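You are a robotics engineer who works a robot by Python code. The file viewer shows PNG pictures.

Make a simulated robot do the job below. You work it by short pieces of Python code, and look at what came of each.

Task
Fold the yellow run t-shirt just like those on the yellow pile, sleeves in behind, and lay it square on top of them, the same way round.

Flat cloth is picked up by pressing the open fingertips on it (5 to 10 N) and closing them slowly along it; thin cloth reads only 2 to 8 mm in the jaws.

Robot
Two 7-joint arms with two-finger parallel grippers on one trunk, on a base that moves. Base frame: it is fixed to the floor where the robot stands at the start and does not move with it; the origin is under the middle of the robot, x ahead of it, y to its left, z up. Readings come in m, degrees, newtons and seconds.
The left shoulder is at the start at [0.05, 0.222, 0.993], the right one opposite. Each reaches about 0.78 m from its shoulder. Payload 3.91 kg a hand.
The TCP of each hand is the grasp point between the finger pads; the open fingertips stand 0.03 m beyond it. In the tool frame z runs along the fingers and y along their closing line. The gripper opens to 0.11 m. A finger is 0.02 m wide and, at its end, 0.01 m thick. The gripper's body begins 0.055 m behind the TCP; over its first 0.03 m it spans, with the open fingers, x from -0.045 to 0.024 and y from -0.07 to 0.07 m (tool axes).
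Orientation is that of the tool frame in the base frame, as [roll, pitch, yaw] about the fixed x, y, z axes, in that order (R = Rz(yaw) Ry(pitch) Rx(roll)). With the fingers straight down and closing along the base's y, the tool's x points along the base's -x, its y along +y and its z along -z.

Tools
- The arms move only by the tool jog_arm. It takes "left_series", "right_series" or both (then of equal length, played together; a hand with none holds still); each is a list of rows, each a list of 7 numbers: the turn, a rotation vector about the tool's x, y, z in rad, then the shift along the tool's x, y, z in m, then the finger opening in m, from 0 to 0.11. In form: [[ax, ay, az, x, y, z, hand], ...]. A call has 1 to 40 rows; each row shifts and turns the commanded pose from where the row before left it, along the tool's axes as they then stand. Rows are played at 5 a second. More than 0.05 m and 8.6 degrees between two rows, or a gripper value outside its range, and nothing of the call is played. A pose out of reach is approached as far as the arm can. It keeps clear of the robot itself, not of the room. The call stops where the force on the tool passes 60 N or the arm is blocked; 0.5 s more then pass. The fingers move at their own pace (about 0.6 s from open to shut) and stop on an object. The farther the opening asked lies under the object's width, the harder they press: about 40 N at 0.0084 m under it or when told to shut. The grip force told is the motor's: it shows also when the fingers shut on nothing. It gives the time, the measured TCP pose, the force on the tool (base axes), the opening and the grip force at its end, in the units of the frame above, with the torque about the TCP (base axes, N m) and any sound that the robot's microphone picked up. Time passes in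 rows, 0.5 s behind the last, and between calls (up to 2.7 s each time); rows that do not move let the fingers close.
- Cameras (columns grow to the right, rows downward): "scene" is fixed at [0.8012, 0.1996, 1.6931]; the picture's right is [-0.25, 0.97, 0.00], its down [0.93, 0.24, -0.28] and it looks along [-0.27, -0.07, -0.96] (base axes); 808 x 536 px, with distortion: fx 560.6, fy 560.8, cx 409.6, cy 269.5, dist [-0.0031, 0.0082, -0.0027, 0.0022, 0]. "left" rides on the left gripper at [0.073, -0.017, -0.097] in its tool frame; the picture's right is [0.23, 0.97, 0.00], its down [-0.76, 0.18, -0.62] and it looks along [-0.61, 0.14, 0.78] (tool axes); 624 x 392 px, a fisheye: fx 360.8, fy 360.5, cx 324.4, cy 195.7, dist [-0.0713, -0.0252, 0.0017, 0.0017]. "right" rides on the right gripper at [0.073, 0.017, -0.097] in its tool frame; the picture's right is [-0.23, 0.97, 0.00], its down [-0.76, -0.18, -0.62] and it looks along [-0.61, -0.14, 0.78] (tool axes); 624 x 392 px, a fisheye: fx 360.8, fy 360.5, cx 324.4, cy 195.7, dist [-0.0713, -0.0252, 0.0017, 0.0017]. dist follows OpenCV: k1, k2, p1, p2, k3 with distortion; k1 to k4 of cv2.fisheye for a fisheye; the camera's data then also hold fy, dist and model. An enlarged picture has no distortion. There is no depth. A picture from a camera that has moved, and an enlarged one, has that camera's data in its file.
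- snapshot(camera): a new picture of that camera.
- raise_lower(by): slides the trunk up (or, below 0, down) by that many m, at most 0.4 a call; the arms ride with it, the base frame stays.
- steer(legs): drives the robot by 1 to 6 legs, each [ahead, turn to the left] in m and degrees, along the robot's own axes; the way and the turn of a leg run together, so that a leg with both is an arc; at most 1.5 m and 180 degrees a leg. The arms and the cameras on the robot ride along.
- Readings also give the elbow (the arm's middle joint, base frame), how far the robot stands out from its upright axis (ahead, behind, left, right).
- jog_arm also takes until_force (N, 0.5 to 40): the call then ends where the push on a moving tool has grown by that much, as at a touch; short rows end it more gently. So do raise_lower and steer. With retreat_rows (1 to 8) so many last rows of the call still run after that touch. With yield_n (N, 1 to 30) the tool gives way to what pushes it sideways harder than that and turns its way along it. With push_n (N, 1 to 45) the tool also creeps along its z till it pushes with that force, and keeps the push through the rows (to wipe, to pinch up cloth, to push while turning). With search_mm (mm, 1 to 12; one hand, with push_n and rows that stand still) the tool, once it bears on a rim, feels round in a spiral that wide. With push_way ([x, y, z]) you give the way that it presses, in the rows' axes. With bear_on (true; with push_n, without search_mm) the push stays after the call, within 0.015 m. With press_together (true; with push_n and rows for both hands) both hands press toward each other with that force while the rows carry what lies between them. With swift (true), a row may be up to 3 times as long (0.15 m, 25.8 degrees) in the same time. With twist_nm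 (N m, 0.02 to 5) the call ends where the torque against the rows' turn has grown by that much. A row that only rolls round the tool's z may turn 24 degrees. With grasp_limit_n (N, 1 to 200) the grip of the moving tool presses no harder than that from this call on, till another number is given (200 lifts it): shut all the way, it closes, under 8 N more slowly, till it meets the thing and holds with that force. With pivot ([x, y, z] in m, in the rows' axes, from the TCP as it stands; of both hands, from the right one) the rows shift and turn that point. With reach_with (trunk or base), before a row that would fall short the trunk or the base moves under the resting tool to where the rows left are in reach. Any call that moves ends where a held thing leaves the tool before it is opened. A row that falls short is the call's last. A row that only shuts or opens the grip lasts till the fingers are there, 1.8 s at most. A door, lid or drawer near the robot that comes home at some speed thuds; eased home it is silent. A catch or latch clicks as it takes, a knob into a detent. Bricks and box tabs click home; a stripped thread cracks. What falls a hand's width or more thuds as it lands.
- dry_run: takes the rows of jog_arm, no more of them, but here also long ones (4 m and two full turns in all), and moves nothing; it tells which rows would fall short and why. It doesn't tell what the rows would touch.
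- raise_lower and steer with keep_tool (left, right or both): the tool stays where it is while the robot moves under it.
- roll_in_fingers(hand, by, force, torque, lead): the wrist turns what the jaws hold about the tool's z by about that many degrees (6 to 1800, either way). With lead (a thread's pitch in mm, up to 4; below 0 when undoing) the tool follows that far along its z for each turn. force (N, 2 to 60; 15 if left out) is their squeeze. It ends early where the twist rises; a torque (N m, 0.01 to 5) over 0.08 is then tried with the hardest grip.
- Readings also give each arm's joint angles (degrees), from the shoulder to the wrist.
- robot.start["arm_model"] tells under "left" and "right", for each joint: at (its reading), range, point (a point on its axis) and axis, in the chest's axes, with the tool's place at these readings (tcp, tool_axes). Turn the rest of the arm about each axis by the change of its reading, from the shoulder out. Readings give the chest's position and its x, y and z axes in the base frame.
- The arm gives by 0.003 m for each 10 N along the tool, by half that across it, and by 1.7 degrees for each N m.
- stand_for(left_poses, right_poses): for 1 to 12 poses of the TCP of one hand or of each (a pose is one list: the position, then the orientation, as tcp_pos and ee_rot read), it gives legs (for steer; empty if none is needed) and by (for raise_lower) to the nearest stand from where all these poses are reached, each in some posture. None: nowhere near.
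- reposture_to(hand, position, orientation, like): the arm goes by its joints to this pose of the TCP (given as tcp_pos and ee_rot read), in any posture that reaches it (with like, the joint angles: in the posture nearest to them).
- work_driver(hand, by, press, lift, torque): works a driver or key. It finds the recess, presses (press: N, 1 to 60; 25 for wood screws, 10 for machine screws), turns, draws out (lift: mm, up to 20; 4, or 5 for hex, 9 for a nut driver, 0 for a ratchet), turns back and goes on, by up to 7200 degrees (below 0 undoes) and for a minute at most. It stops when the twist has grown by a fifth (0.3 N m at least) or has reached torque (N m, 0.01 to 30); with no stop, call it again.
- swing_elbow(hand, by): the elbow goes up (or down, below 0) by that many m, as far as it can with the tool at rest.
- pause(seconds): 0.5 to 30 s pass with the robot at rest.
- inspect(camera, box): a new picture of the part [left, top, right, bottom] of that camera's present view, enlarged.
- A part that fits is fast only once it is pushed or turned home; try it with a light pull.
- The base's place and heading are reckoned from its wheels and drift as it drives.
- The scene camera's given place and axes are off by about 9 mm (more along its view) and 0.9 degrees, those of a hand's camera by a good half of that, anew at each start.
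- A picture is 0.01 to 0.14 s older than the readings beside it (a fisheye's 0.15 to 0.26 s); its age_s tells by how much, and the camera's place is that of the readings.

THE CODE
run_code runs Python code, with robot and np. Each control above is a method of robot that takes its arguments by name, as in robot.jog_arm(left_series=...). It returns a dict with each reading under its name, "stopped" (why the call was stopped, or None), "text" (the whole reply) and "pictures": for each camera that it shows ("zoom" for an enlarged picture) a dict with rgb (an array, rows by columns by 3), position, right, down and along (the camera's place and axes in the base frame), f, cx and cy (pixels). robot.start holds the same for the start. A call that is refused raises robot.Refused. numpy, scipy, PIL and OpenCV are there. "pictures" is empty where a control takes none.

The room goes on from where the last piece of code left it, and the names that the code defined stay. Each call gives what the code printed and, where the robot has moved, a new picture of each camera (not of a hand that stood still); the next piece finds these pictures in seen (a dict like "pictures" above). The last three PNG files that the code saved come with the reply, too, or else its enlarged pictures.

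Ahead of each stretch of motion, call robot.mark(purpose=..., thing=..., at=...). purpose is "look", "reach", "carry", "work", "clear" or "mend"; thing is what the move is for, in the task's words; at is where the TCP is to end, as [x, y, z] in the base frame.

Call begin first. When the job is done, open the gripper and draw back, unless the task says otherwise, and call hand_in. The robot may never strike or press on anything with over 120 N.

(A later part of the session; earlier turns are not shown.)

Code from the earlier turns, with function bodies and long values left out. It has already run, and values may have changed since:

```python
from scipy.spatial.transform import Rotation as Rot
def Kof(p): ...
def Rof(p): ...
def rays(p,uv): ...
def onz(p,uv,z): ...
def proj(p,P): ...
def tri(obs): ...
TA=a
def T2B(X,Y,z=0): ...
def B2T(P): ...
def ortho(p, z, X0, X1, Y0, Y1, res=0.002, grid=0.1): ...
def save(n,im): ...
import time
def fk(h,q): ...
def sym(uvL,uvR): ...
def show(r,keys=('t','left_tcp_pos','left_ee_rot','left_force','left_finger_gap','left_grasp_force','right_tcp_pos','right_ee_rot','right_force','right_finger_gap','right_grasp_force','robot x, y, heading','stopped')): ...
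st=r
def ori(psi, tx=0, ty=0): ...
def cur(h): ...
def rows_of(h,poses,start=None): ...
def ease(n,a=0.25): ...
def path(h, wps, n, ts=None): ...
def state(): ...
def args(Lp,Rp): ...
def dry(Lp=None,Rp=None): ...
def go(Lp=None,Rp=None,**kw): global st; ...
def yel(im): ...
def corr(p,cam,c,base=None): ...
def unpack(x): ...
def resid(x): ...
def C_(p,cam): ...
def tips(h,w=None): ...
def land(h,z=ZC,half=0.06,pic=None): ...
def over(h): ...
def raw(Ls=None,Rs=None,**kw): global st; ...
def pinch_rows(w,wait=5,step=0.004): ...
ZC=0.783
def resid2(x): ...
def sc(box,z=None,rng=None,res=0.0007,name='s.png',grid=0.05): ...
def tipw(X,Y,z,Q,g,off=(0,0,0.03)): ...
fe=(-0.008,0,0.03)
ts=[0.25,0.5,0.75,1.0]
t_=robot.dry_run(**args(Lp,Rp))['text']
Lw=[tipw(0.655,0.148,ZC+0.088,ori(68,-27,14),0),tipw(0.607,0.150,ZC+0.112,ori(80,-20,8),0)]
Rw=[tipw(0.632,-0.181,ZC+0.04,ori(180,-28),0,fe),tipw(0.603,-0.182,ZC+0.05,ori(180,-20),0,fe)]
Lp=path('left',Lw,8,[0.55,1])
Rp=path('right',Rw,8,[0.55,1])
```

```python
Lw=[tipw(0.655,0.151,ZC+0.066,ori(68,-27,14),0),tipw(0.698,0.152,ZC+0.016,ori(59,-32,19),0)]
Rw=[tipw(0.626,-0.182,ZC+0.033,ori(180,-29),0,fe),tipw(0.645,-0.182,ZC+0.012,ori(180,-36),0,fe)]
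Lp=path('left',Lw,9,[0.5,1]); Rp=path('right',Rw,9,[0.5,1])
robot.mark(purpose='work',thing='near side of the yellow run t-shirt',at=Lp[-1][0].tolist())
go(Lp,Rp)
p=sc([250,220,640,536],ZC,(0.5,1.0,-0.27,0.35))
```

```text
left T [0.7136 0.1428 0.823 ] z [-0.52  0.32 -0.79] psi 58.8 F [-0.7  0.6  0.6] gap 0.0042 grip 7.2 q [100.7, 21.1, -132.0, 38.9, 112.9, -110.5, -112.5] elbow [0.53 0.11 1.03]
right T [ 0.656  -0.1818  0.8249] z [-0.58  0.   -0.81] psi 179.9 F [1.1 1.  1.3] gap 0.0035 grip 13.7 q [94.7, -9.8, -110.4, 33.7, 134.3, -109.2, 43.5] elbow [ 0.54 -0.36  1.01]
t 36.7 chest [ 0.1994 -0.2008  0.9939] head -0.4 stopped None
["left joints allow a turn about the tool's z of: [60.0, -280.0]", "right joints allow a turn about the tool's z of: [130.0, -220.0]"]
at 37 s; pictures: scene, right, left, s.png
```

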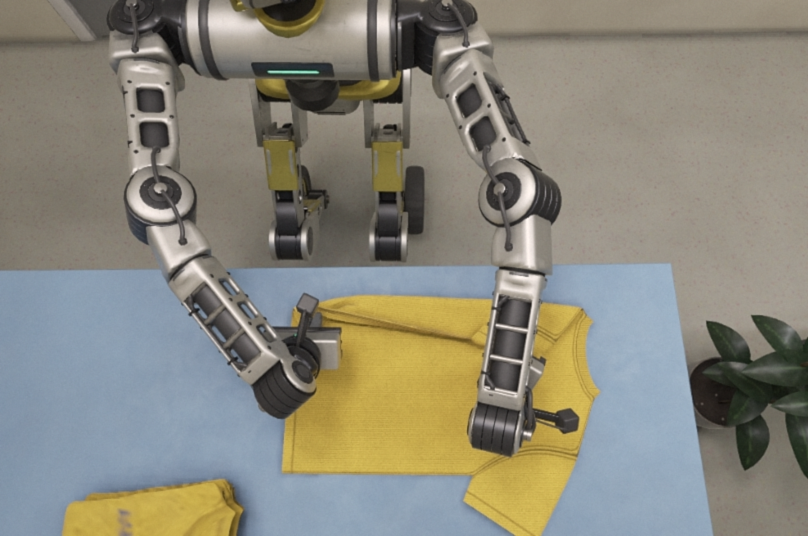

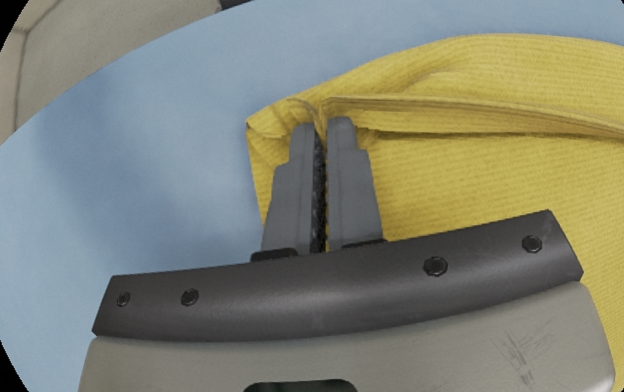

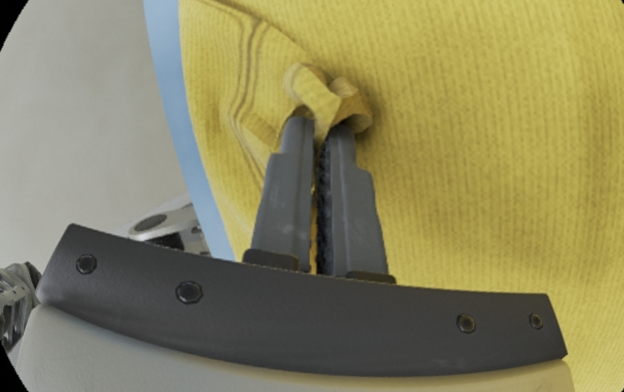

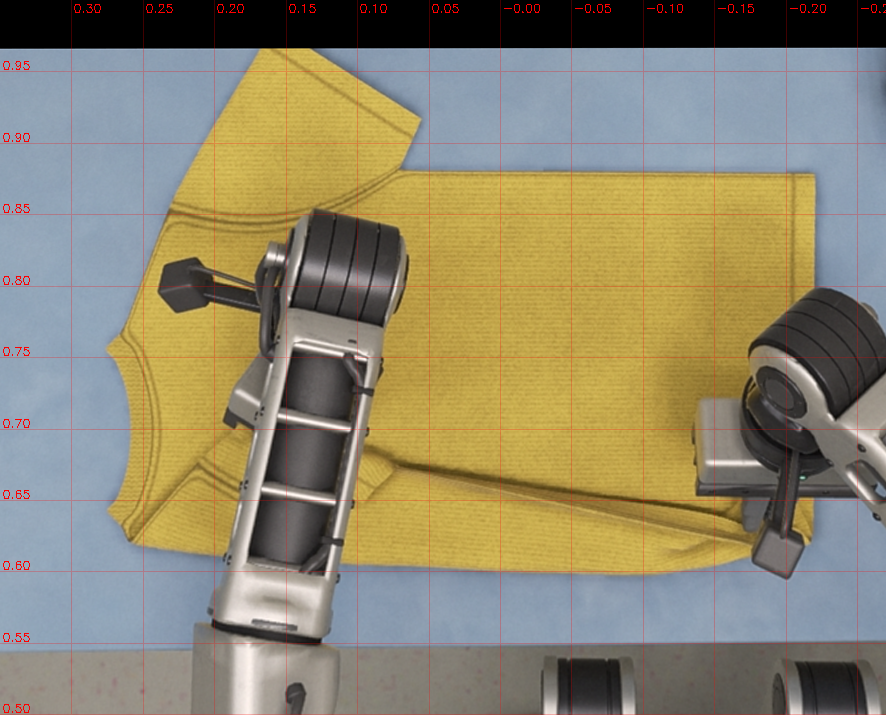

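```python
Lw=[tipw(0.706,0.147,ZC+0.020,ori(59,-26,15),0.035),tipw(0.775,0.112,ZC+0.016,ori(62,-8,5),0.035),tipw(0.80,0.11,ZC+0.06,ori(66,0,0),0.04)]
Rw=[tipw(0.648,-0.184,ZC+0.012,ori(180,-34),0.045,fe),tipw(0.685,-0.184,ZC+0.016,ori(180,-18),0.045,fe),tipw(0.72,-0.184,ZC+0.06,ori(180,0),0.04,fe)]
ts=[0.28,0.7,1]
Lp=path('left',Lw,13,ts); Rp=path('right',Rw,13,ts)
t_=robot.dry_run(**args(Lp,Rp))['text']; print(t_)
if 'every row' in t_:
    robot.mark(purpose='clear',thing='near side of the yellow run t-shirt',at=Lp[-1][0].tolist())
    go(Lp,Rp)
    p=sc([250,220,640,536],ZC,(0.5,1.0,-0.27,0.35))
```

```text
every row is in reach
left T [0.8    0.1107 0.8728] z [ 0. -0. -1.] psi 66.1 F [0.1 0.7 0.3] gap 0.0402 grip 0.2 q [106.4, 28.5, -116.6, 42.5, 113.4, -88.3, -103.2] elbow [0.51 0.15 1.06]
right T [ 0.7125 -0.1849  0.8723] z [ 0.  0. -1.] psi -179.7 F [-1.1  1.1 -1.5] gap 0.0414 grip 0.0 q [110.9, 0.1, -113.0, 60.7, 119.6, -81.6, 53.6] elbow [ 0.53 -0.41  1.09]
t 40.1 chest [ 0.1995 -0.2008  0.9947] head -0.4 stopped None
["left joints allow a turn about the tool's z of: [70.0, -280.0]", "right joints allow a turn about the tool's z of: [130.0, -230.0]"]
at 40 s; pictures: scene, right, left, s.png
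```

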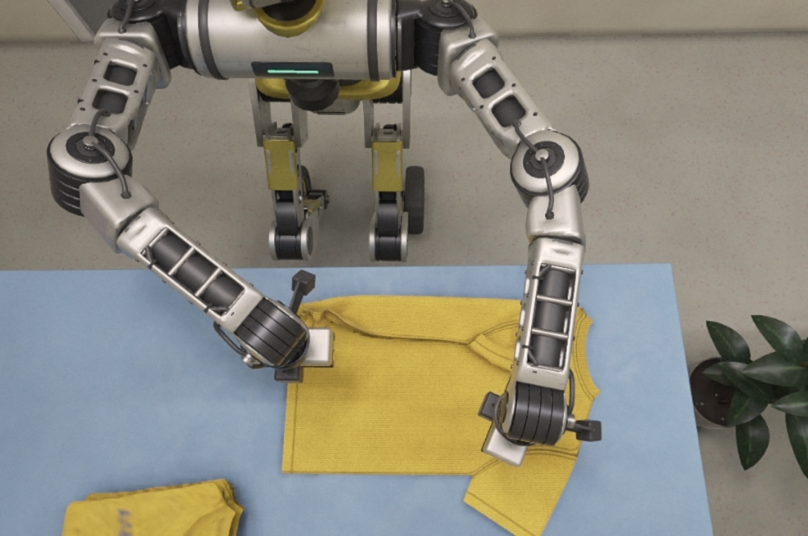

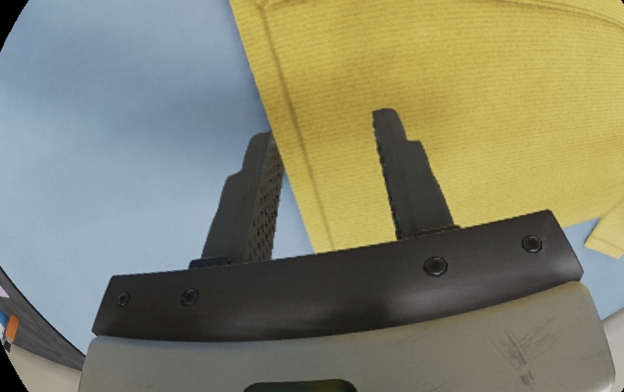

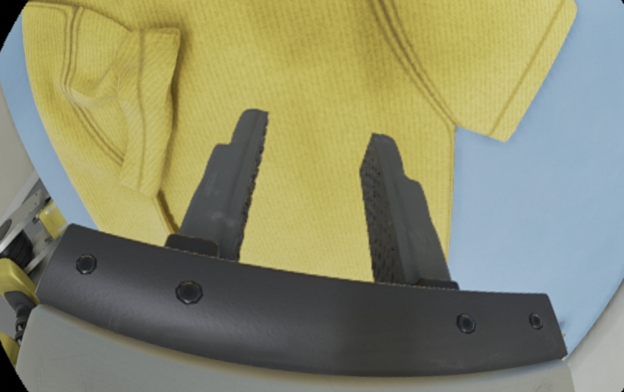

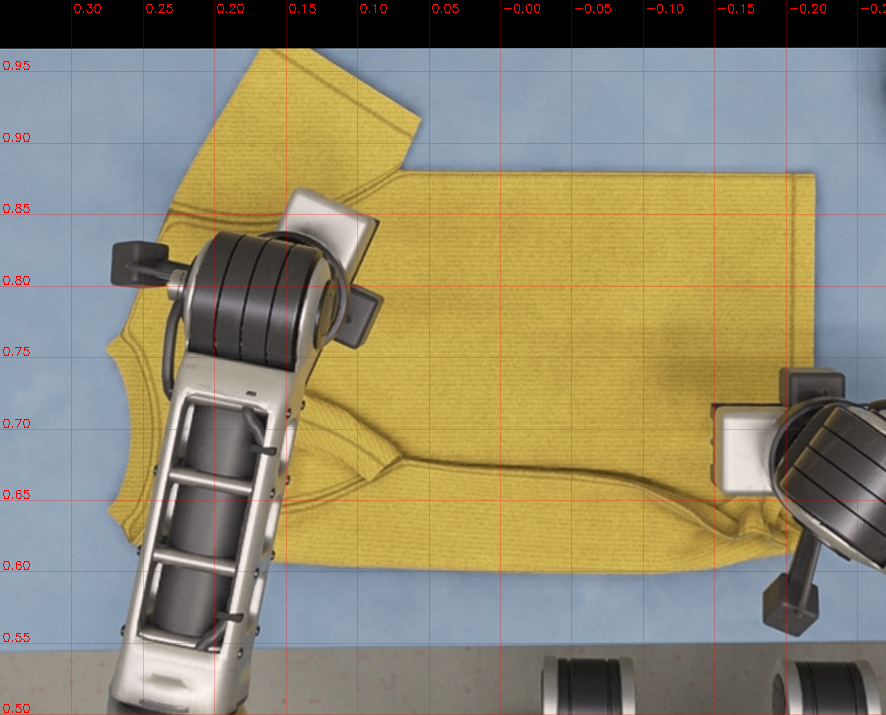

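```python
r=robot.inspect(camera='scene',box=[275,270,395,360]); save('a.png',r['pictures']['zoom']['rgb'])
r=robot.inspect(camera='left',box=[0,0,260,240]); save('b.png',r['pictures']['zoom']['rgb'])
save('c.png',ortho(C_(r['pictures']['zoom'],'left'),ZC+0.006,0.57,0.8,0.0,0.25,0.0004,0.05))
```

```text
at 40 s; pictures: a.png, b.png, c.png
```

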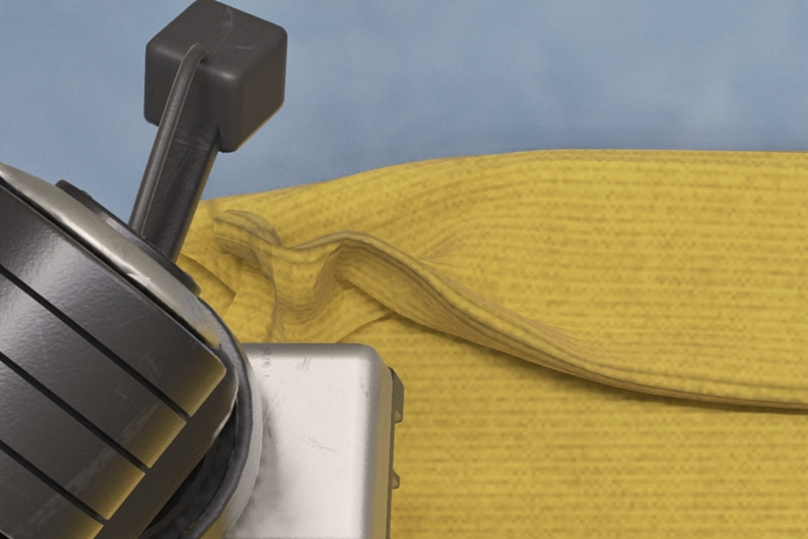

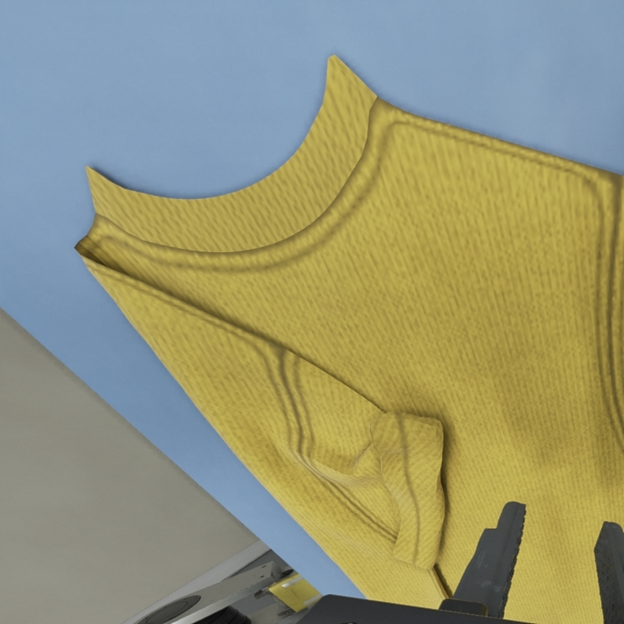

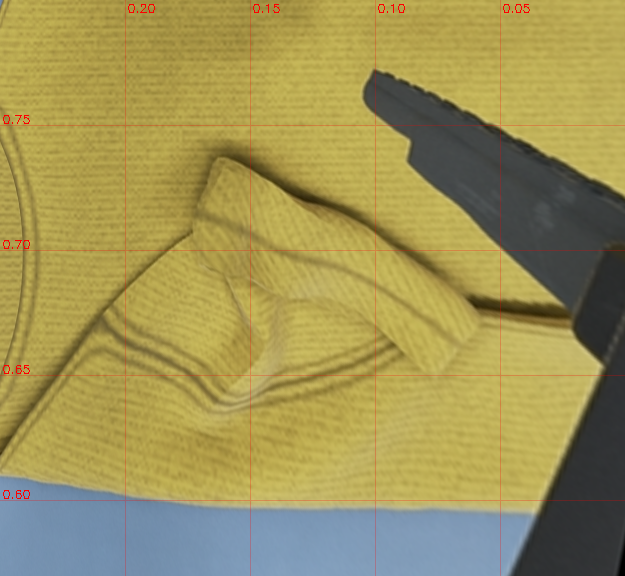

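```python
Lw=[tipw(0.668,0.135,ZC+0.04,ori(62),0.0),tipw(0.662,0.134,ZC+0.008,ori(62),0.0),tipw(0.715,0.112,ZC+0.006,ori(62),0.0),tipw(0.77,0.088,ZC+0.007,ori(62),0.0),tipw(0.80,0.09,ZC+0.06,ori(62),0.03)]
Rw=[tipw(0.612,-0.170,ZC+0.045,ori(180),0.015),tipw(0.606,-0.170,ZC+0.012,ori(180),0.015),tipw(0.64,-0.182,ZC+0.006,ori(180),0.015),tipw(0.685,-0.198,ZC+0.006,ori(180),0.015),tipw(0.74,-0.195,ZC+0.06,ori(180),0.03)]
ts=[0.25,0.38,0.6,0.82,1]
Lp=path('left',Lw,25,ts); Rp=path('right',Rw,25,ts)
t_=robot.dry_run(**args(Lp,Rp))['text']; print(t_)
if 'every row' in t_:
    robot.mark(purpose='work',thing='near sleeve and hem corner of the yellow run t-shirt',at=Lp[-1][0].tolist())
    go(Lp,Rp)
    p=sc([250,220,640,536],ZC,(0.5,1.0,-0.27,0.35))
    r=robot.inspect(camera='scene',box=[275,270,395,360]); save('a.png',r['pictures']['zoom']['rgb'])
```

```text
every row is in reach
left T [0.8004 0.0902 0.8728] z [-0.   -0.01 -1.  ] psi 62.2 F [-0.   0.7 -0.7] gap 0.0304 grip 0.1 q [105.3, 27.3, -113.2, 43.4, 111.2, -89.3, -104.4] elbow [0.52 0.14 1.06]
right T [ 0.7398 -0.1946  0.8731] z [-0.  0. -1.] psi 179.9 F [-0.6  2.2 -1. ] gap 0.0284 grip 0.0 q [108.3, -2.2, -113.0, 50.7, 119.5, -84.5, 47.4] elbow [ 0.53 -0.4   1.08]
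t 45.5 chest [ 0.1996 -0.2008  0.9953] head -0.4 stopped None
["left joints allow a turn about the tool's z of: [60.0, -280.0]", "right joints allow a turn about the tool's z of: [130.0, -220.0]"]
at 45 s; pictures: scene, right, left, s.png, a.png
```

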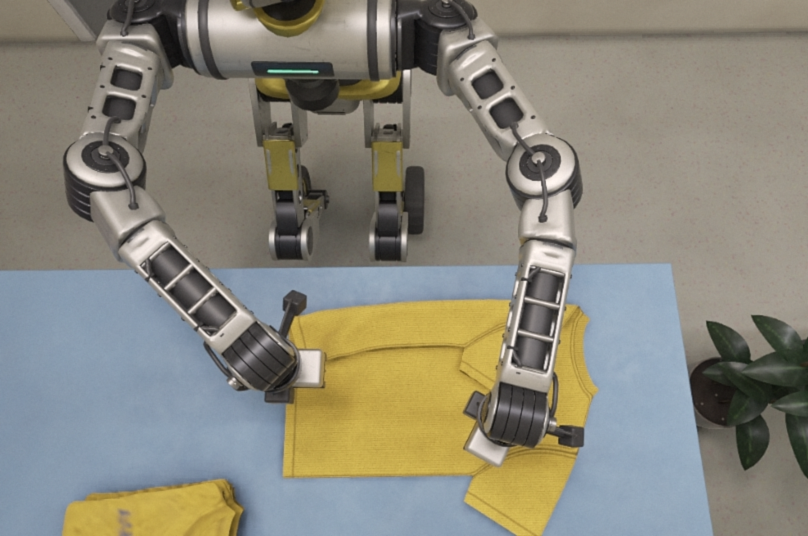

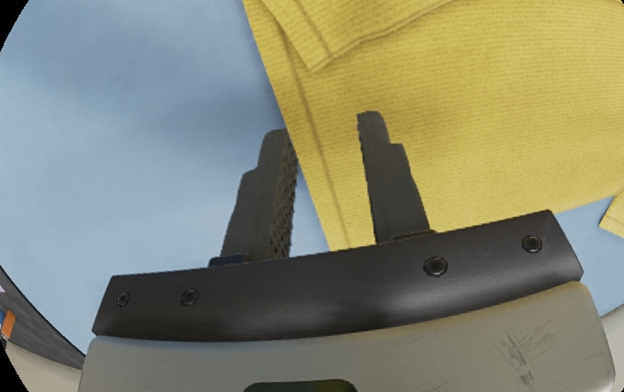

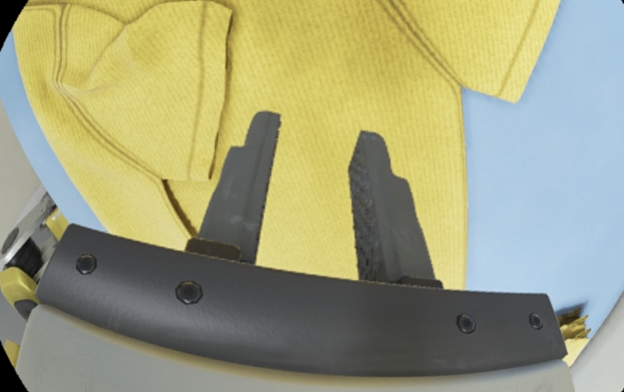

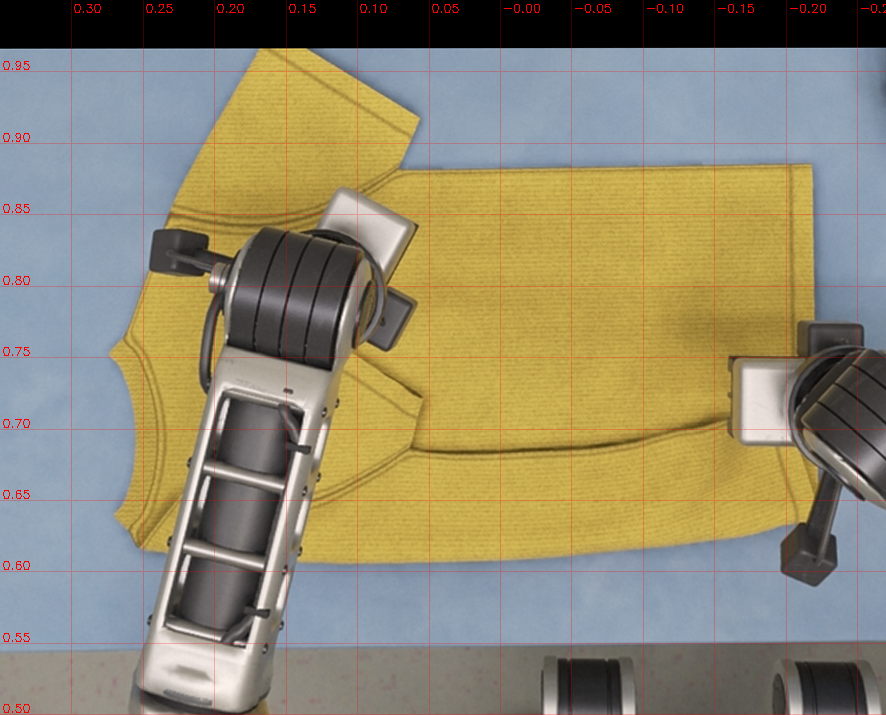

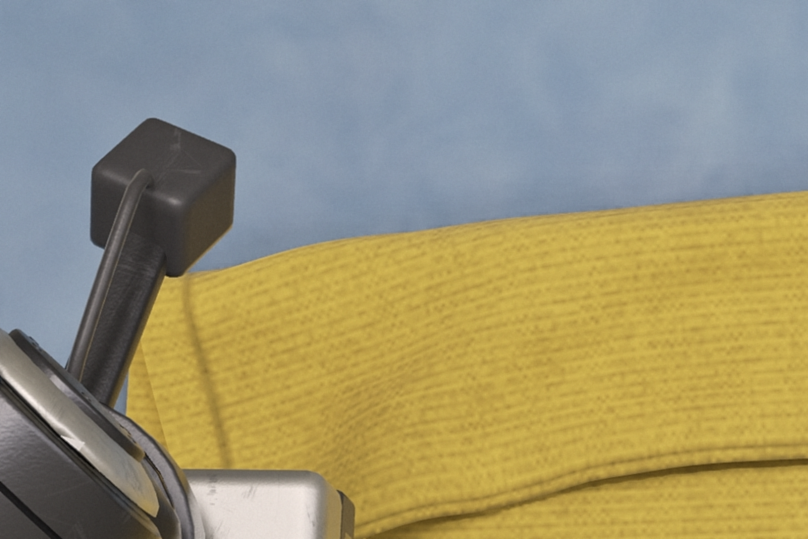

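```python
def basepose():
    c=B2T(st['chest position']); return c[0],c[1],st['robot x, y, heading'][2]-np.degrees(TA),c[2]
def remap(w,base):
    X,Y,hd,zc=basepose(); dz=base[3] if len(base)>3 else 0
    Rz=Rot.from_rotvec([0,0,np.radians(hd-base[2])])
    return (Rz.apply(w[0]-T2B(base[0],base[1],dz))+T2B(X,Y,0),Rz*w[1],w[2])
def vdry(base,Lw,Rw):
    t=robot.dry_run(**args([remap(w,base) for w in Lw],[remap(w,base) for w in Rw]))['text']; print(base,t[:420]); return 'every row' in t
farL=[tipw(0.938,0.128,ZC,ori(59),0.03),tipw(0.795,0.128,ZC+0.11,ori(90,15,6),0),tipw(0.69,0.128,ZC+0.02,ori(121,30,18),0)]
farR=[tipw(0.865,-0.2,ZC,ori(270),0.03),tipw(0.80,-0.2,ZC+0.05,ori(270,15),0),tipw(0.76,-0.2,ZC+0.015,ori(270,35),0)]
vdry((0.36,-0.08,0),farL,farR)
hL=[tipw(0.66,0.15,ZC+0.06,ori(150),0.03),tipw(0.625,0.235,ZC,ori(180),0.03),tipw(0.625,0.03,ZC+0.2,ori(180,0,15),0),tipw(0.625,-0.18,ZC+0.02,ori(180,0,30),0),tipw(0.625,-0.19,ZC+0.0,ori(180,-10,0),0)]
hR=[tipw(0.8,-0.05,ZC+0.06,ori(310),0.03),tipw(0.777,0.235,ZC,ori(360),0.03),tipw(0.777,0.03,ZC+0.2,ori(360,0,15),0),tipw(0.777,-0.18,ZC+0.02,ori(360,0,30),0),tipw(0.777,-0.19,ZC+0.0,ori(360,-10,0),0)]
for b_ in [(0.36,-0.08,20),(0.36,-0.08,30),(0.36,-0.08,40),(0.33,-0.08,30),(0.33,-0.02,20),(0.33,-0.08,30,0.12),(0.36,-0.08,30,0.12)]: vdry(b_,hL,hR)
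```

```text
(0.36, -0.08, 0) left hand would fall short: row 3 (row 3: joint 4 at its end (1 is at the shoulder); short by 0.037 m and 9.0 degrees; the last pose is in reach with the trunk moved by 0.1 m; with reach_with the robot looks for a place from which the rows are in reach)
(0.36, -0.08, 20) left hand would fall short: row 4, 5 (row 4: joint 2 at its end (1 is at the shoulder); short by 0.117 m and 6.0 degrees; no clear posture reaches the last pose from here; it does with the tool turned by [-15.0, 1.0, 3.0] degrees about the base axes; with reach_with the robot looks for a place from which the rows are in reach)
right hand would fall short: row 2 (row 2: joint 2 at its end (1 is at the shoulder); short
(0.36, -0.08, 30) left hand would fall short: row 4, 5 (row 4: the arm would meet the robot's body; short by 0.177 m and 10.0 degrees; no clear posture reaches the last pose from here; it does with the tool turned by [-28.0, 8.0, 5.0] degrees about the base axes; with reach_with the robot looks for a place from which the rows are in reach)
(0.36, -0.08, 40) left hand would fall short: row 4, 5 (row 4: the arm would meet the robot's body; short by 0.213 m and 11.0 degrees; no clear posture reaches the last pose from here; with reach_with the robot looks for a place from which the rows are in reach)
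(0.33, -0.08, 30) left hand would fall short: row 4, 5 (row 4: the arm would meet the robot's body; short by 0.178 m and 10.0 degrees; no clear posture reaches the last pose from here; it does with the tool turned by [-28.0, 8.0, 5.0] degrees about the base axes; with reach_with the robot looks for a place from which the rows are in reach)
(0.33, -0.02, 20) left hand would fall short: row 4, 5 (row 4: the arm would meet the robot's body; short by 0.189 m and 10.0 degrees; no clear posture reaches the last pose from here; it does with the tool turned by [-29.0, 3.0, 5.0] degrees about the base axes; with reach_with the robot looks for a place from which the rows are in reach)
(0.33, -0.08, 30, 0.12) left hand would fall short: row 4, 5 (row 4: joint 2, 6 at its end (1 is at the shoulder); short by 0.174 m and 10.0 degrees; no clear posture reaches the last pose from here; it does with the tool turned by [-28.0, 8.0, 5.0] degrees about the base axes; with reach_with the robot looks for a place from which the rows are in reach)
(0.36, -0.08, 30, 0.12) left hand would fall short: row 4, 5 (row 4: joint 2, 6 at its end (1 is at the shoulder); short by 0.167 m and 9.0 degrees; no clear posture reaches the last pose from here; it does with the tool turned by [-28.0, 8.0, 5.0] degrees about the base axes; with reach_with the robot looks for a place from which the rows are in reach)
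at 45 s; pictures: scene
```

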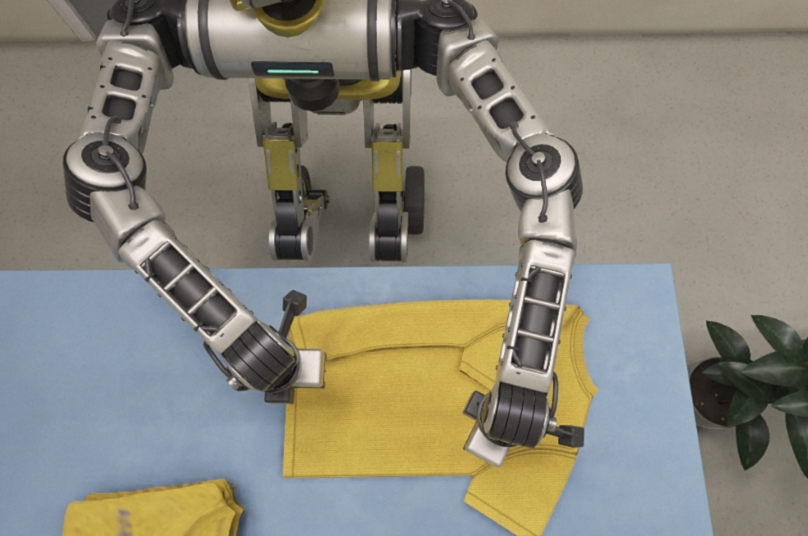

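```python
def vq(base,Lw,Rw):
    t=robot.dry_run(**args([remap(w,base) for w in Lw],[remap(w,base) for w in Rw]))['text']
    if 'every row' in t: return 'ok'
    import re
    return '|'.join(l[0].upper()+':'+re.search(r'\(row (\d+): (.{0,14})',l).group(0)[5:]+' '+(re.search(r'short by ([\d.]+)',l).group(1) if 'short by' in l else '') for l in t.split('\n') if 'fall short' in l)
t0=time.time()
mid=lambda hL,hR:(hL,hR)
S1=([hL[0],hL[1],tipw(0.625,0.05,ZC+0.2,ori(180,0,8),0)],[hR[0],hR[1],tipw(0.777,0.05,ZC+0.2,ori(360,0,8),0)])
S2=([tipw(0.625,0.05,ZC+0.2,ori(180,0,8),0),tipw(0.625,-0.17,ZC+0.02,ori(180,0,22),0),tipw(0.625,-0.18,ZC,ori(180),0)],[tipw(0.777,0.05,ZC+0.2,ori(300,0,8),0),tipw(0.777,-0.17,ZC+0.02,ori(360,0,22),0),tipw(0.777,-0.18,ZC,ori(360),0)])
for X_,Y_ in [(0.32,-0.12),(0.32,-0.2),(0.27,-0.12),(0.27,-0.04)]:
    for dz in (0.1,):
        print((X_,Y_,dz),'S1',[(h,vq((X_,Y_,h,dz),*S1)) for h in (25,35,45)])
        print('      S2',[(h,vq((X_,Y_,h,dz),*S2)) for h in (10,0,-10,-20)])
print(time.time()-t0)
```

```text
(0.32, -0.12, 0.1) S1 [(25, 'R:2: joint 2 at its 0.055'), (35, 'R:2: the arm is str 0.006'), (45, 'ok')]
      S2 [(10, 'ok'), (0, 'ok'), (-10, 'R:1: joint 2 at its 0.063'), (-20, 'L:2: joint 4 at its 0.291|R:1: joint 2 at its 0.141')]
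(0.32, -0.2, 0.1) S1 [(25, 'R:2: joint 2 at its 0.136'), (35, 'R:2: the arm is str 0.089'), (45, 'R:2: the arm is str 0.042')]
      S2 [(10, 'ok'), (0, 'R:1: joint 2 at its 0.088'), (-10, 'R:1: joint 2 at its 0.166'), (-20, 'L:1: joint 4, 6 at  0.009|R:1: joint 2 at its 0.234')]
(0.27, -0.12, 0.1) S1 [(25, 'R:2: the arm is str 0.092'), (35, 'R:2: the arm is str 0.039'), (45, 'ok')]
      S2 [(10, 'ok'), (0, 'R:1: joint 2 at its 0.023'), (-10, 'R:1: joint 2 at its 0.104'), (-20, 'R:1: joint 2 at its 0.18')]
(0.27, -0.04, 0.1) S1 [(25, 'R:2: joint 2 at its 0.007'), (35, 'ok'), (45, 'L:3: joint 2 at its 0.01')]
      S2 [(10, 'L:2: joint 2 at its 0.074'), (0, 'L:2: joint 2 at its 0.015'), (-10, 'R:1: joint 2 at its 0.011'), (-20, 'R:1: joint 2 at its 0.094')]
7.138152599334717
at 45 s; pictures: scene
```

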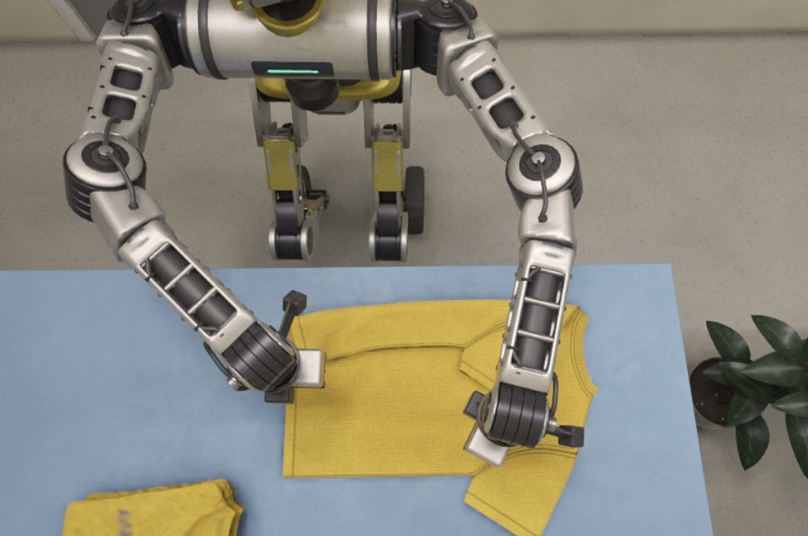

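```python
print('far',[(b_,vq(b_,farL,farR)) for b_ in [(0.33,-0.12,0,0.1),(0.33,-0.12,-5,0.1),(0.34,-0.12,0,0.1),(0.32,-0.12,0,0.1)]])
ZPL=0.845
def fin(tl,tr,tyL=0,tyR=0):
    Lw=[tipw(0.85,-0.3,ZPL+0.24,ori(90),0),tipw(1.087,-0.50,ZPL+0.2,ori(7,tl+25,tyL-10),0),tipw(1.075,-0.40,ZPL+0.1,ori(7,tl+10,tyL),0),tipw(1.063,-0.308,ZPL+0.01,ori(7,tl,tyL),0)]
    Rw=[tipw(0.8,-0.45,ZPL+0.24,ori(270),0),tipw(0.936,-0.52,ZPL+0.2,ori(187,tr+25,tyR),0),tipw(0.924,-0.42,ZPL+0.1,ori(187,tr+10,tyR),0),tipw(0.912,-0.325,ZPL+0.01,ori(187,tr,tyR),0)]
    return Lw,Rw
for b_ in [(0.39,-0.12),(0.39,-0.22),(0.39,-0.32),(0.39,-0.40)]:
    for tl in (10,22):
        print(b_,tl,[(h,vq((*b_,h,0.1),*fin(tl,tl))) for h in (-10,-20,-30)])
```

```text
far [((0.33, -0.12, 0, 0.1), 'ok'), ((0.33, -0.12, -5, 0.1), 'L:3: joint 4 at its 0.007'), ((0.34, -0.12, 0, 0.1), 'ok'), ((0.32, -0.12, 0, 0.1), 'ok')]
(0.39, -0.12) 10 [(-10, 'L:2: the arm would  0.295|R:4: the arm would  0.035'), (-20, 'L:2: joint 2 at its 0.234|R:4: the arm would  0.13'), (-30, 'L:2: the arm is str 0.169|R:3: the arm would  0.016')]
(0.39, -0.12) 22 [(-10, 'L:2: the arm would  0.293|R:4: the arm would  0.034'), (-20, 'L:2: joint 2 at its 0.229'), (-30, 'L:2: joint 2, 4 at  0.153')]
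(0.39, -0.22) 10 [(-10, 'L:2: joint 2 at its 0.18|R:3: the arm would  0.013'), (-20, 'L:2: joint 2, 4 at  0.101'), (-30, 'L:2: the arm is str 0.023')]
(0.39, -0.22) 22 [(-10, 'L:2: joint 2 at its 0.159'), (-20, 'L:2: joint 2, 3 at  0.055'), (-30, 'ok')]
(0.39, -0.32) 10 [(-10, 'L:2: joint 2 at its 0.046|R:3: the arm would  0.006'), (-20, 'ok'), (-30, 'R:4: joint 2 at its 0.086')]
(0.39, -0.32) 22 [(-10, 'ok'), (-20, 'ok'), (-30, 'R:4: joint 2 at its 0.03')]
(0.39, -0.4) 10 [(-10, 'ok'), (-20, 'R:4: joint 2 at its 0.08'), (-30, 'R:3: joint 2 at its 0.038')]
(0.39, -0.4) 22 [(-10, 'ok'), (-20, 'R:4: joint 2 at its 0.037'), (-30, 'R:4: joint 2 at its 0.12')]
at 45 s; pictures: scene
```

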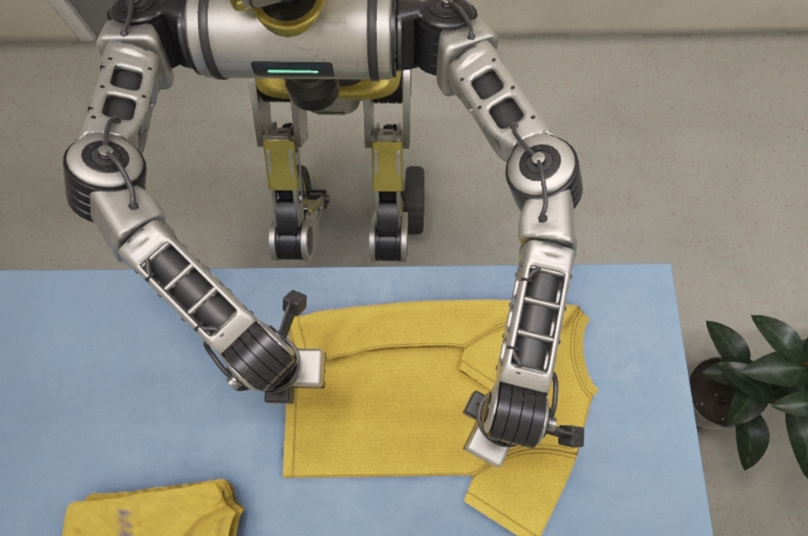

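```python
robot.mark(purpose='reach',thing='far sleeve and hem corner of the yellow run t-shirt',at=T2B(0.938,0.128,0.84).tolist())
st=robot.raise_lower(by=0.1)
st=robot.steer(legs=[[0,32.0],[0.153,0],[0,-31.6]]); state()
p=sc([250,220,640,536],ZC,(0.5,1.0,-0.27,0.35))
```

```text
left T [0.9358 0.1647 0.9731] z [-0. -0. -1.] psi 61.6 F [-0.8  0.5  0. ] gap 0.0304 grip 0.1 q [105.9, 27.0, -114.7, 43.4, 112.5, -89.0, -104.5] elbow [0.65 0.22 1.16]
right T [ 0.8733 -0.119   0.9729] z [-0.  0. -1.] psi 179.3 F [-1.4  0.9 -0.1] gap 0.0284 grip 0.1 q [109.2, -2.7, -115.1, 50.4, 121.6, -83.7, 46.8] elbow [ 0.66 -0.31  1.18]
t 52.0 chest [ 0.3325 -0.1201  1.0947] head -0.8 stopped None
at 52 s; pictures: scene, right, left, s.png
```

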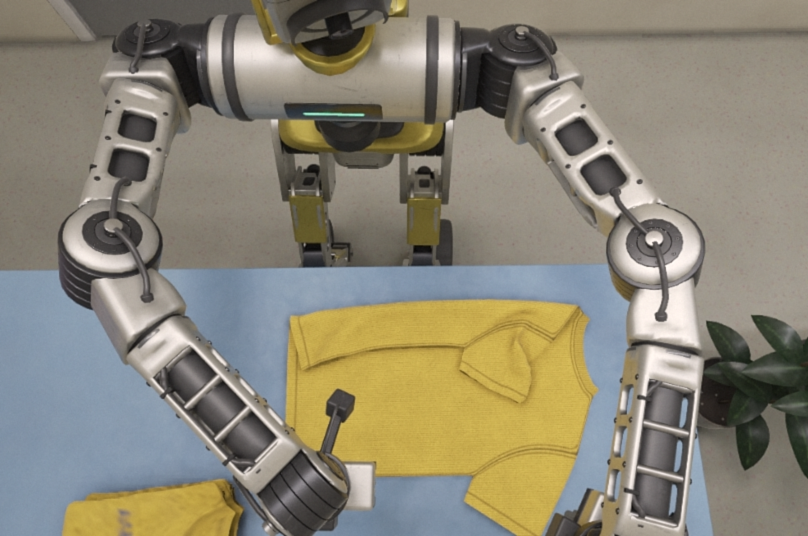

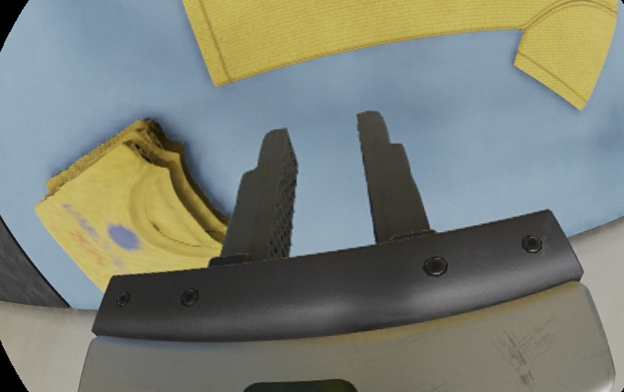

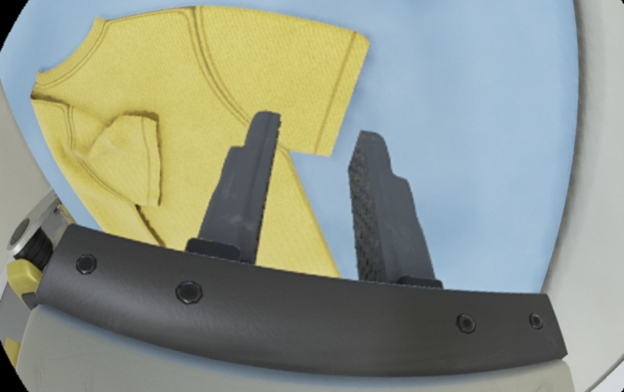

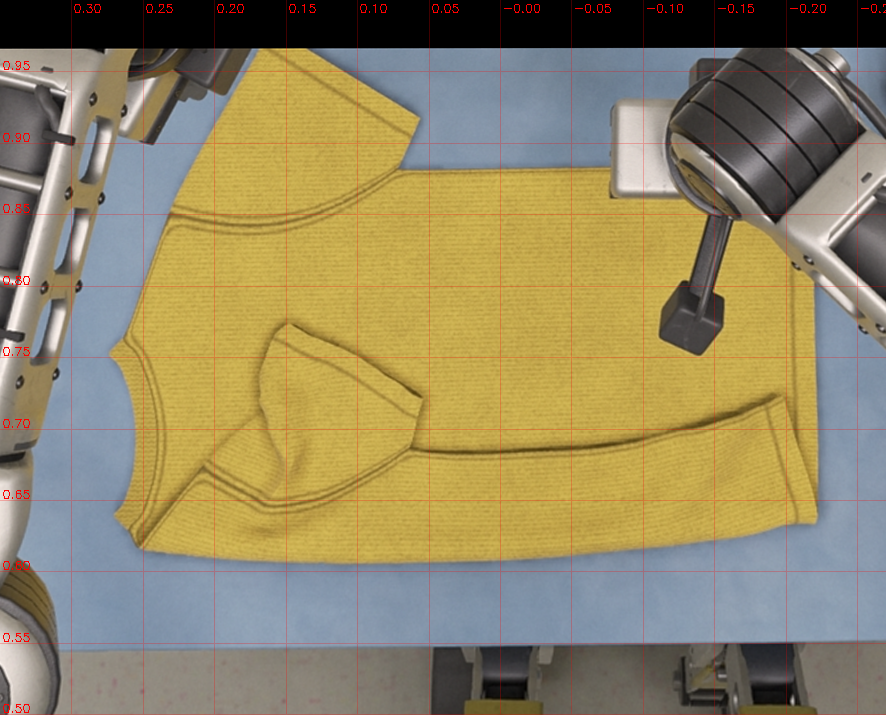

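```python
P3=dict(seen)
hc=B2T(onz(C_(seen['right'],'right'),[(217,87),(514,65),(584,110)],ZC)); sl=B2T(onz(C_(seen['left'],'left'),[(331,157),(370,42)],ZC)); print(hc,sl)
low=(sl[0,:2]*2+hc[1,:2])/3; tip=(sl[1,:2]*2+hc[2,:2])/3
dS=(tip-low)/np.linalg.norm(tip-low); nF=np.array([dS[1],-dS[0]])
W=0.028
pL=low+(tip-low)*0.58-nF*(W/2+0.008); pR=hc[0,:2]+[-(W/2+0.008),0.014]
psiL=np.degrees(np.arctan2(dS[1],dS[0])); print(pL,pR,psiL)
Lp=path('left',[tipw(*pL,ZC+0.012,ori(psiL),W)],14)
Rp=path('right',[tipw(pR[0],pR[1]+0.01,ZC+0.06,ori(258),W),tipw(*pR,ZC+0.012,ori(270),W)],14,[0.8,1])
dry(Lp,Rp)
go(Lp,Rp)
a_,b_=land('left',ZC),land('right',ZC); save('l.png',np.hstack([a_[:500,:500],b_[:500,:500]]))
```

```text
[[ 0.8846 -0.2156  0.783 ]
 [ 0.9172  0.0572  0.783 ]
 [ 0.9767  0.1614  0.783 ]] [[0.9167 0.0504 0.783 ]
 [0.9767 0.152  0.783 ]]
[0.9325 0.1232] [ 0.8626 -0.2016] 59.71307473248456
left_series 14 max step 0.0128 0.2
right_series 14 max step 0.0188 8.2
every row is in reach
left T [0.9326 0.1236 0.8252] z [-0.  0. -1.] psi 59.6 F [-0.2  0.1  0. ] gap 0.0274 grip 0.1 q [91.5, 24.1, -115.9, 46.8, 108.9, -72.8, -100.0] elbow [0.67 0.2  1.09]
right T [ 0.8631 -0.202   0.8252] z [ 0.  0. -1.] psi -89.9 F [-0.6  1.4  0.1] gap 0.0284 grip 0.0 q [94.3, 13.2, -114.9, 67.2, 103.9, -69.7, -40.4] elbow [ 0.67 -0.4   1.11]
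t 55.2 chest [ 0.3324 -0.1199  1.0956] head -0.9 stopped None
["left joints allow a turn about the tool's z of: [70.0, -280.0]", "right joints allow a turn about the tool's z of: [220.0, -130.0]"]
at 55 s; pictures: scene, right, left, l.png
```

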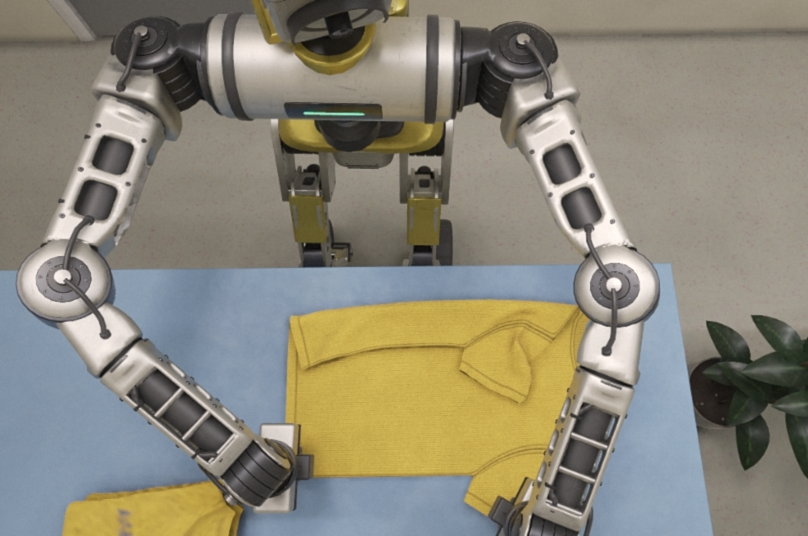

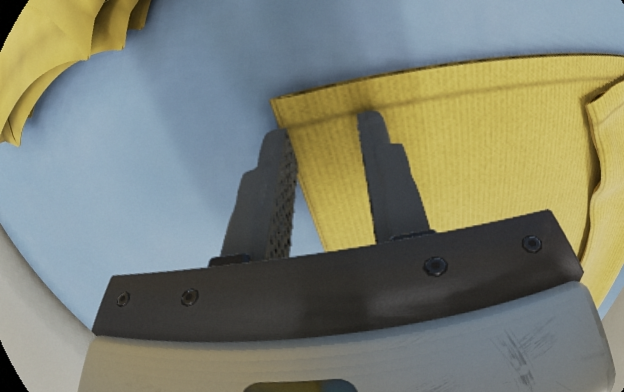

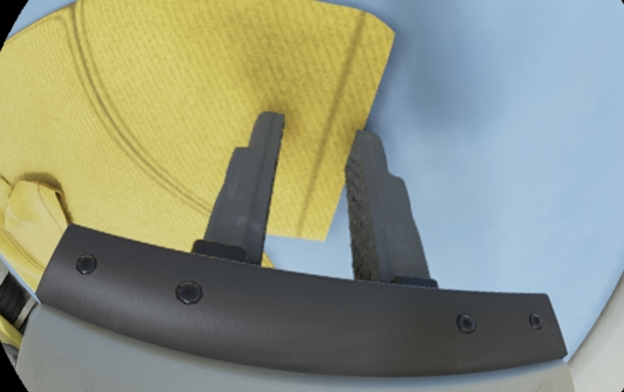

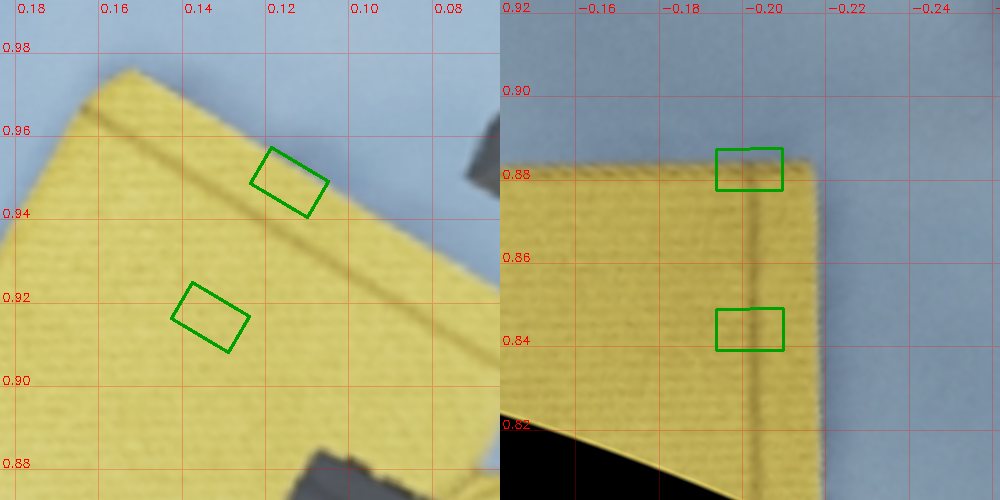

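```python
def pinch2(h,w,inward,comp=0.8,wait=4,step=0.004):
    Q=cur(h)[1]; d=Q.inv().apply(T2B(inward[0],inward[1],0)); rows=[[0,0,0,0,0,0,w]]*wait; g=w
    while g>1e-6:
        g2=max(0.0,g-step) if g-step>0.003 else 0.0
        s_=(g-max(g2,0.004))/2*comp if g>0.004 else 0
        rows.append([0,0,0,*[float(v) for v in d*s_],float(g2)]); g=g2
    return rows+[[0,0,0,0,0,0,0.0]]*2
go(path('left',[tipw(*pL,ZC+0.001,ori(psiL),W)],2),path('right',[tipw(pR[0]-0.001,pR[1]-0.001,ZC+0.001,ori(270),W)],2))
robot.mark(purpose='work',thing='far sleeve and hem corner of the yellow run t-shirt',at=T2B(*pL,0.812).tolist())
raw(pinch2('left',W,-nF),pinch2('right',W,(-1,0)),push_n=7);
```

```text
left T [0.9327 0.1227 0.8138] z [-0.  0. -1.] psi 59.6 F [-0.5  0.5 -0.5] gap 0.0274 grip 0.0 q [90.0, 23.5, -115.6, 45.7, 108.5, -72.0, -100.3] elbow [0.67 0.2  1.09]
right T [ 0.8613 -0.2028  0.8138] z [ 0.   -0.01 -1.  ] psi -89.9 F [1.1 1.9 1.3] gap 0.0284 grip 0.1 q [93.2, 12.9, -115.3, 67.0, 102.9, -69.1, -40.0] elbow [ 0.67 -0.4   1.1 ]
t 56.0 chest [ 0.3324 -0.1199  1.0956] head -0.9 stopped None
["left joints allow a turn about the tool's z of: [70.0, -280.0]", "right joints allow a turn about the tool's z of: [220.0, -130.0]"]
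left T [0.9254 0.1262 0.812 ] z [ 0. -0. -1.] psi 59.9 F [ 1.2 -1.8  6.7] gap 0.0034 grip 39.8 q [90.3, 25.7, -115.5, 49.6, 107.3, -71.0, -98.4] elbow [0.66 0.21 1.09]
right T [ 0.8522 -0.2023  0.8124] z [ 0.  0. -1.] psi -90.0 F [2.9 0.9 5.7] gap 0.0035 grip 40.6 q [93.3, 14.2, -115.2, 70.0, 102.0, -68.3, -38.1] elbow [ 0.67 -0.4   1.1 ]
t 59.1 chest [ 0.3315 -0.1202  1.0956] head -0.9 stopped None
[]
at 59 s; pictures: scene, right, left
```

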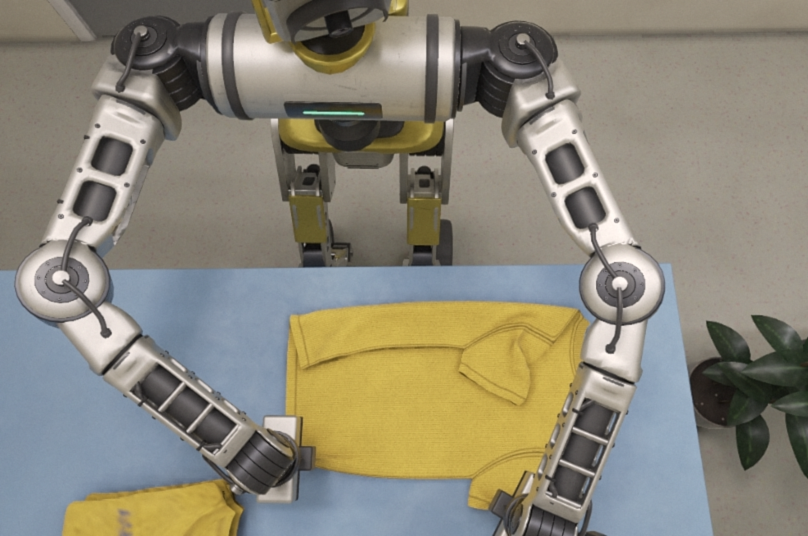

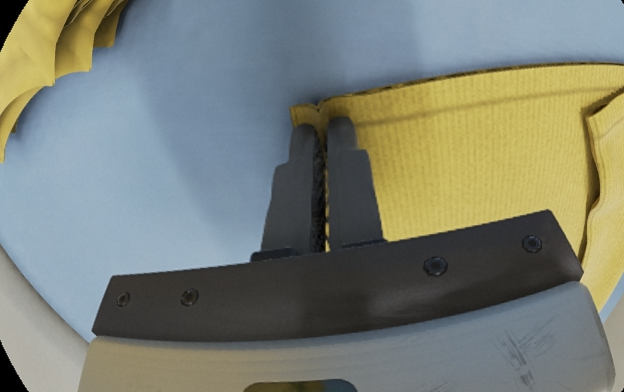

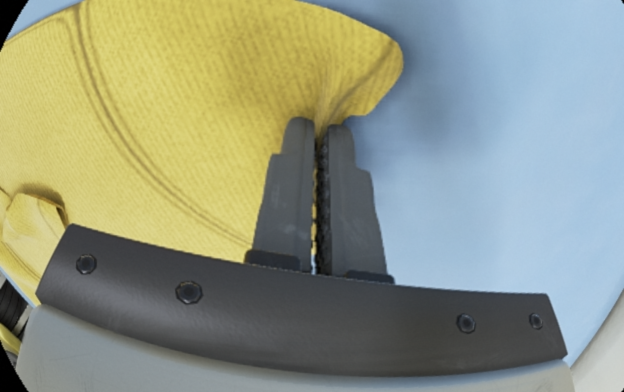

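```python
Lw=[tipw(0.875,0.127,ZC+0.078,ori(68,5,-2),0),tipw(0.802,0.128,ZC+0.108,ori(90,15,5),0),tipw(0.745,0.129,ZC+0.072,ori(110,24,13),0),tipw(0.699,0.129,ZC+0.022,ori(121,28,17),0)]
Rw=[tipw(0.833,-0.2025,ZC+0.03,ori(270,6),0),tipw(0.805,-0.203,ZC+0.04,ori(270,16),0),tipw(0.79,-0.203,ZC+0.028,ori(270,26),0),tipw(0.778,-0.203,ZC+0.014,ori(270,35),0)]
ts=[0.27,0.52,0.76,1.0]
Lp=path('left',Lw,20,ts); Rp=path('right',Rw,20,ts)
t_=robot.dry_run(**args(Lp,Rp))['text']; print(t_)
if 'every row' in t_:
    robot.mark(purpose='work',thing='far side of the yellow run t-shirt',at=Lp[-1][0].tolist())
    go(Lp,Rp)
    p=sc([250,220,640,536],ZC,(0.5,1.0,-0.27,0.35))
```

```text
every row is in reach
left T [0.6845 0.122  0.827 ] z [ 0.46  0.28 -0.84] psi 120.8 F [0.9 1.5 0.9] gap 0.0034 grip 39.9 q [96.1, 54.6, -125.9, 139.8, 39.8, -86.5, 36.5] elbow [0.57 0.33 1.1 ]
right T [ 0.7607 -0.2024  0.8175] z [ 0.57 -0.01 -0.82] psi -90.2 F [-0.5  1.1 -1. ] gap 0.0034 grip 39.5 q [101.1, 21.0, -127.5, 119.4, 44.1, -66.3, 25.6] elbow [ 0.66 -0.44  1.14]
t 63.9 chest [ 0.3324 -0.1199  1.0942] head -0.9 stopped None
["left joints allow a turn about the tool's z of: [220.0, -150.0]", "right joints allow a turn about the tool's z of: [230.0, -220.0]"]
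at 64 s; pictures: scene, right, left, s.png
```

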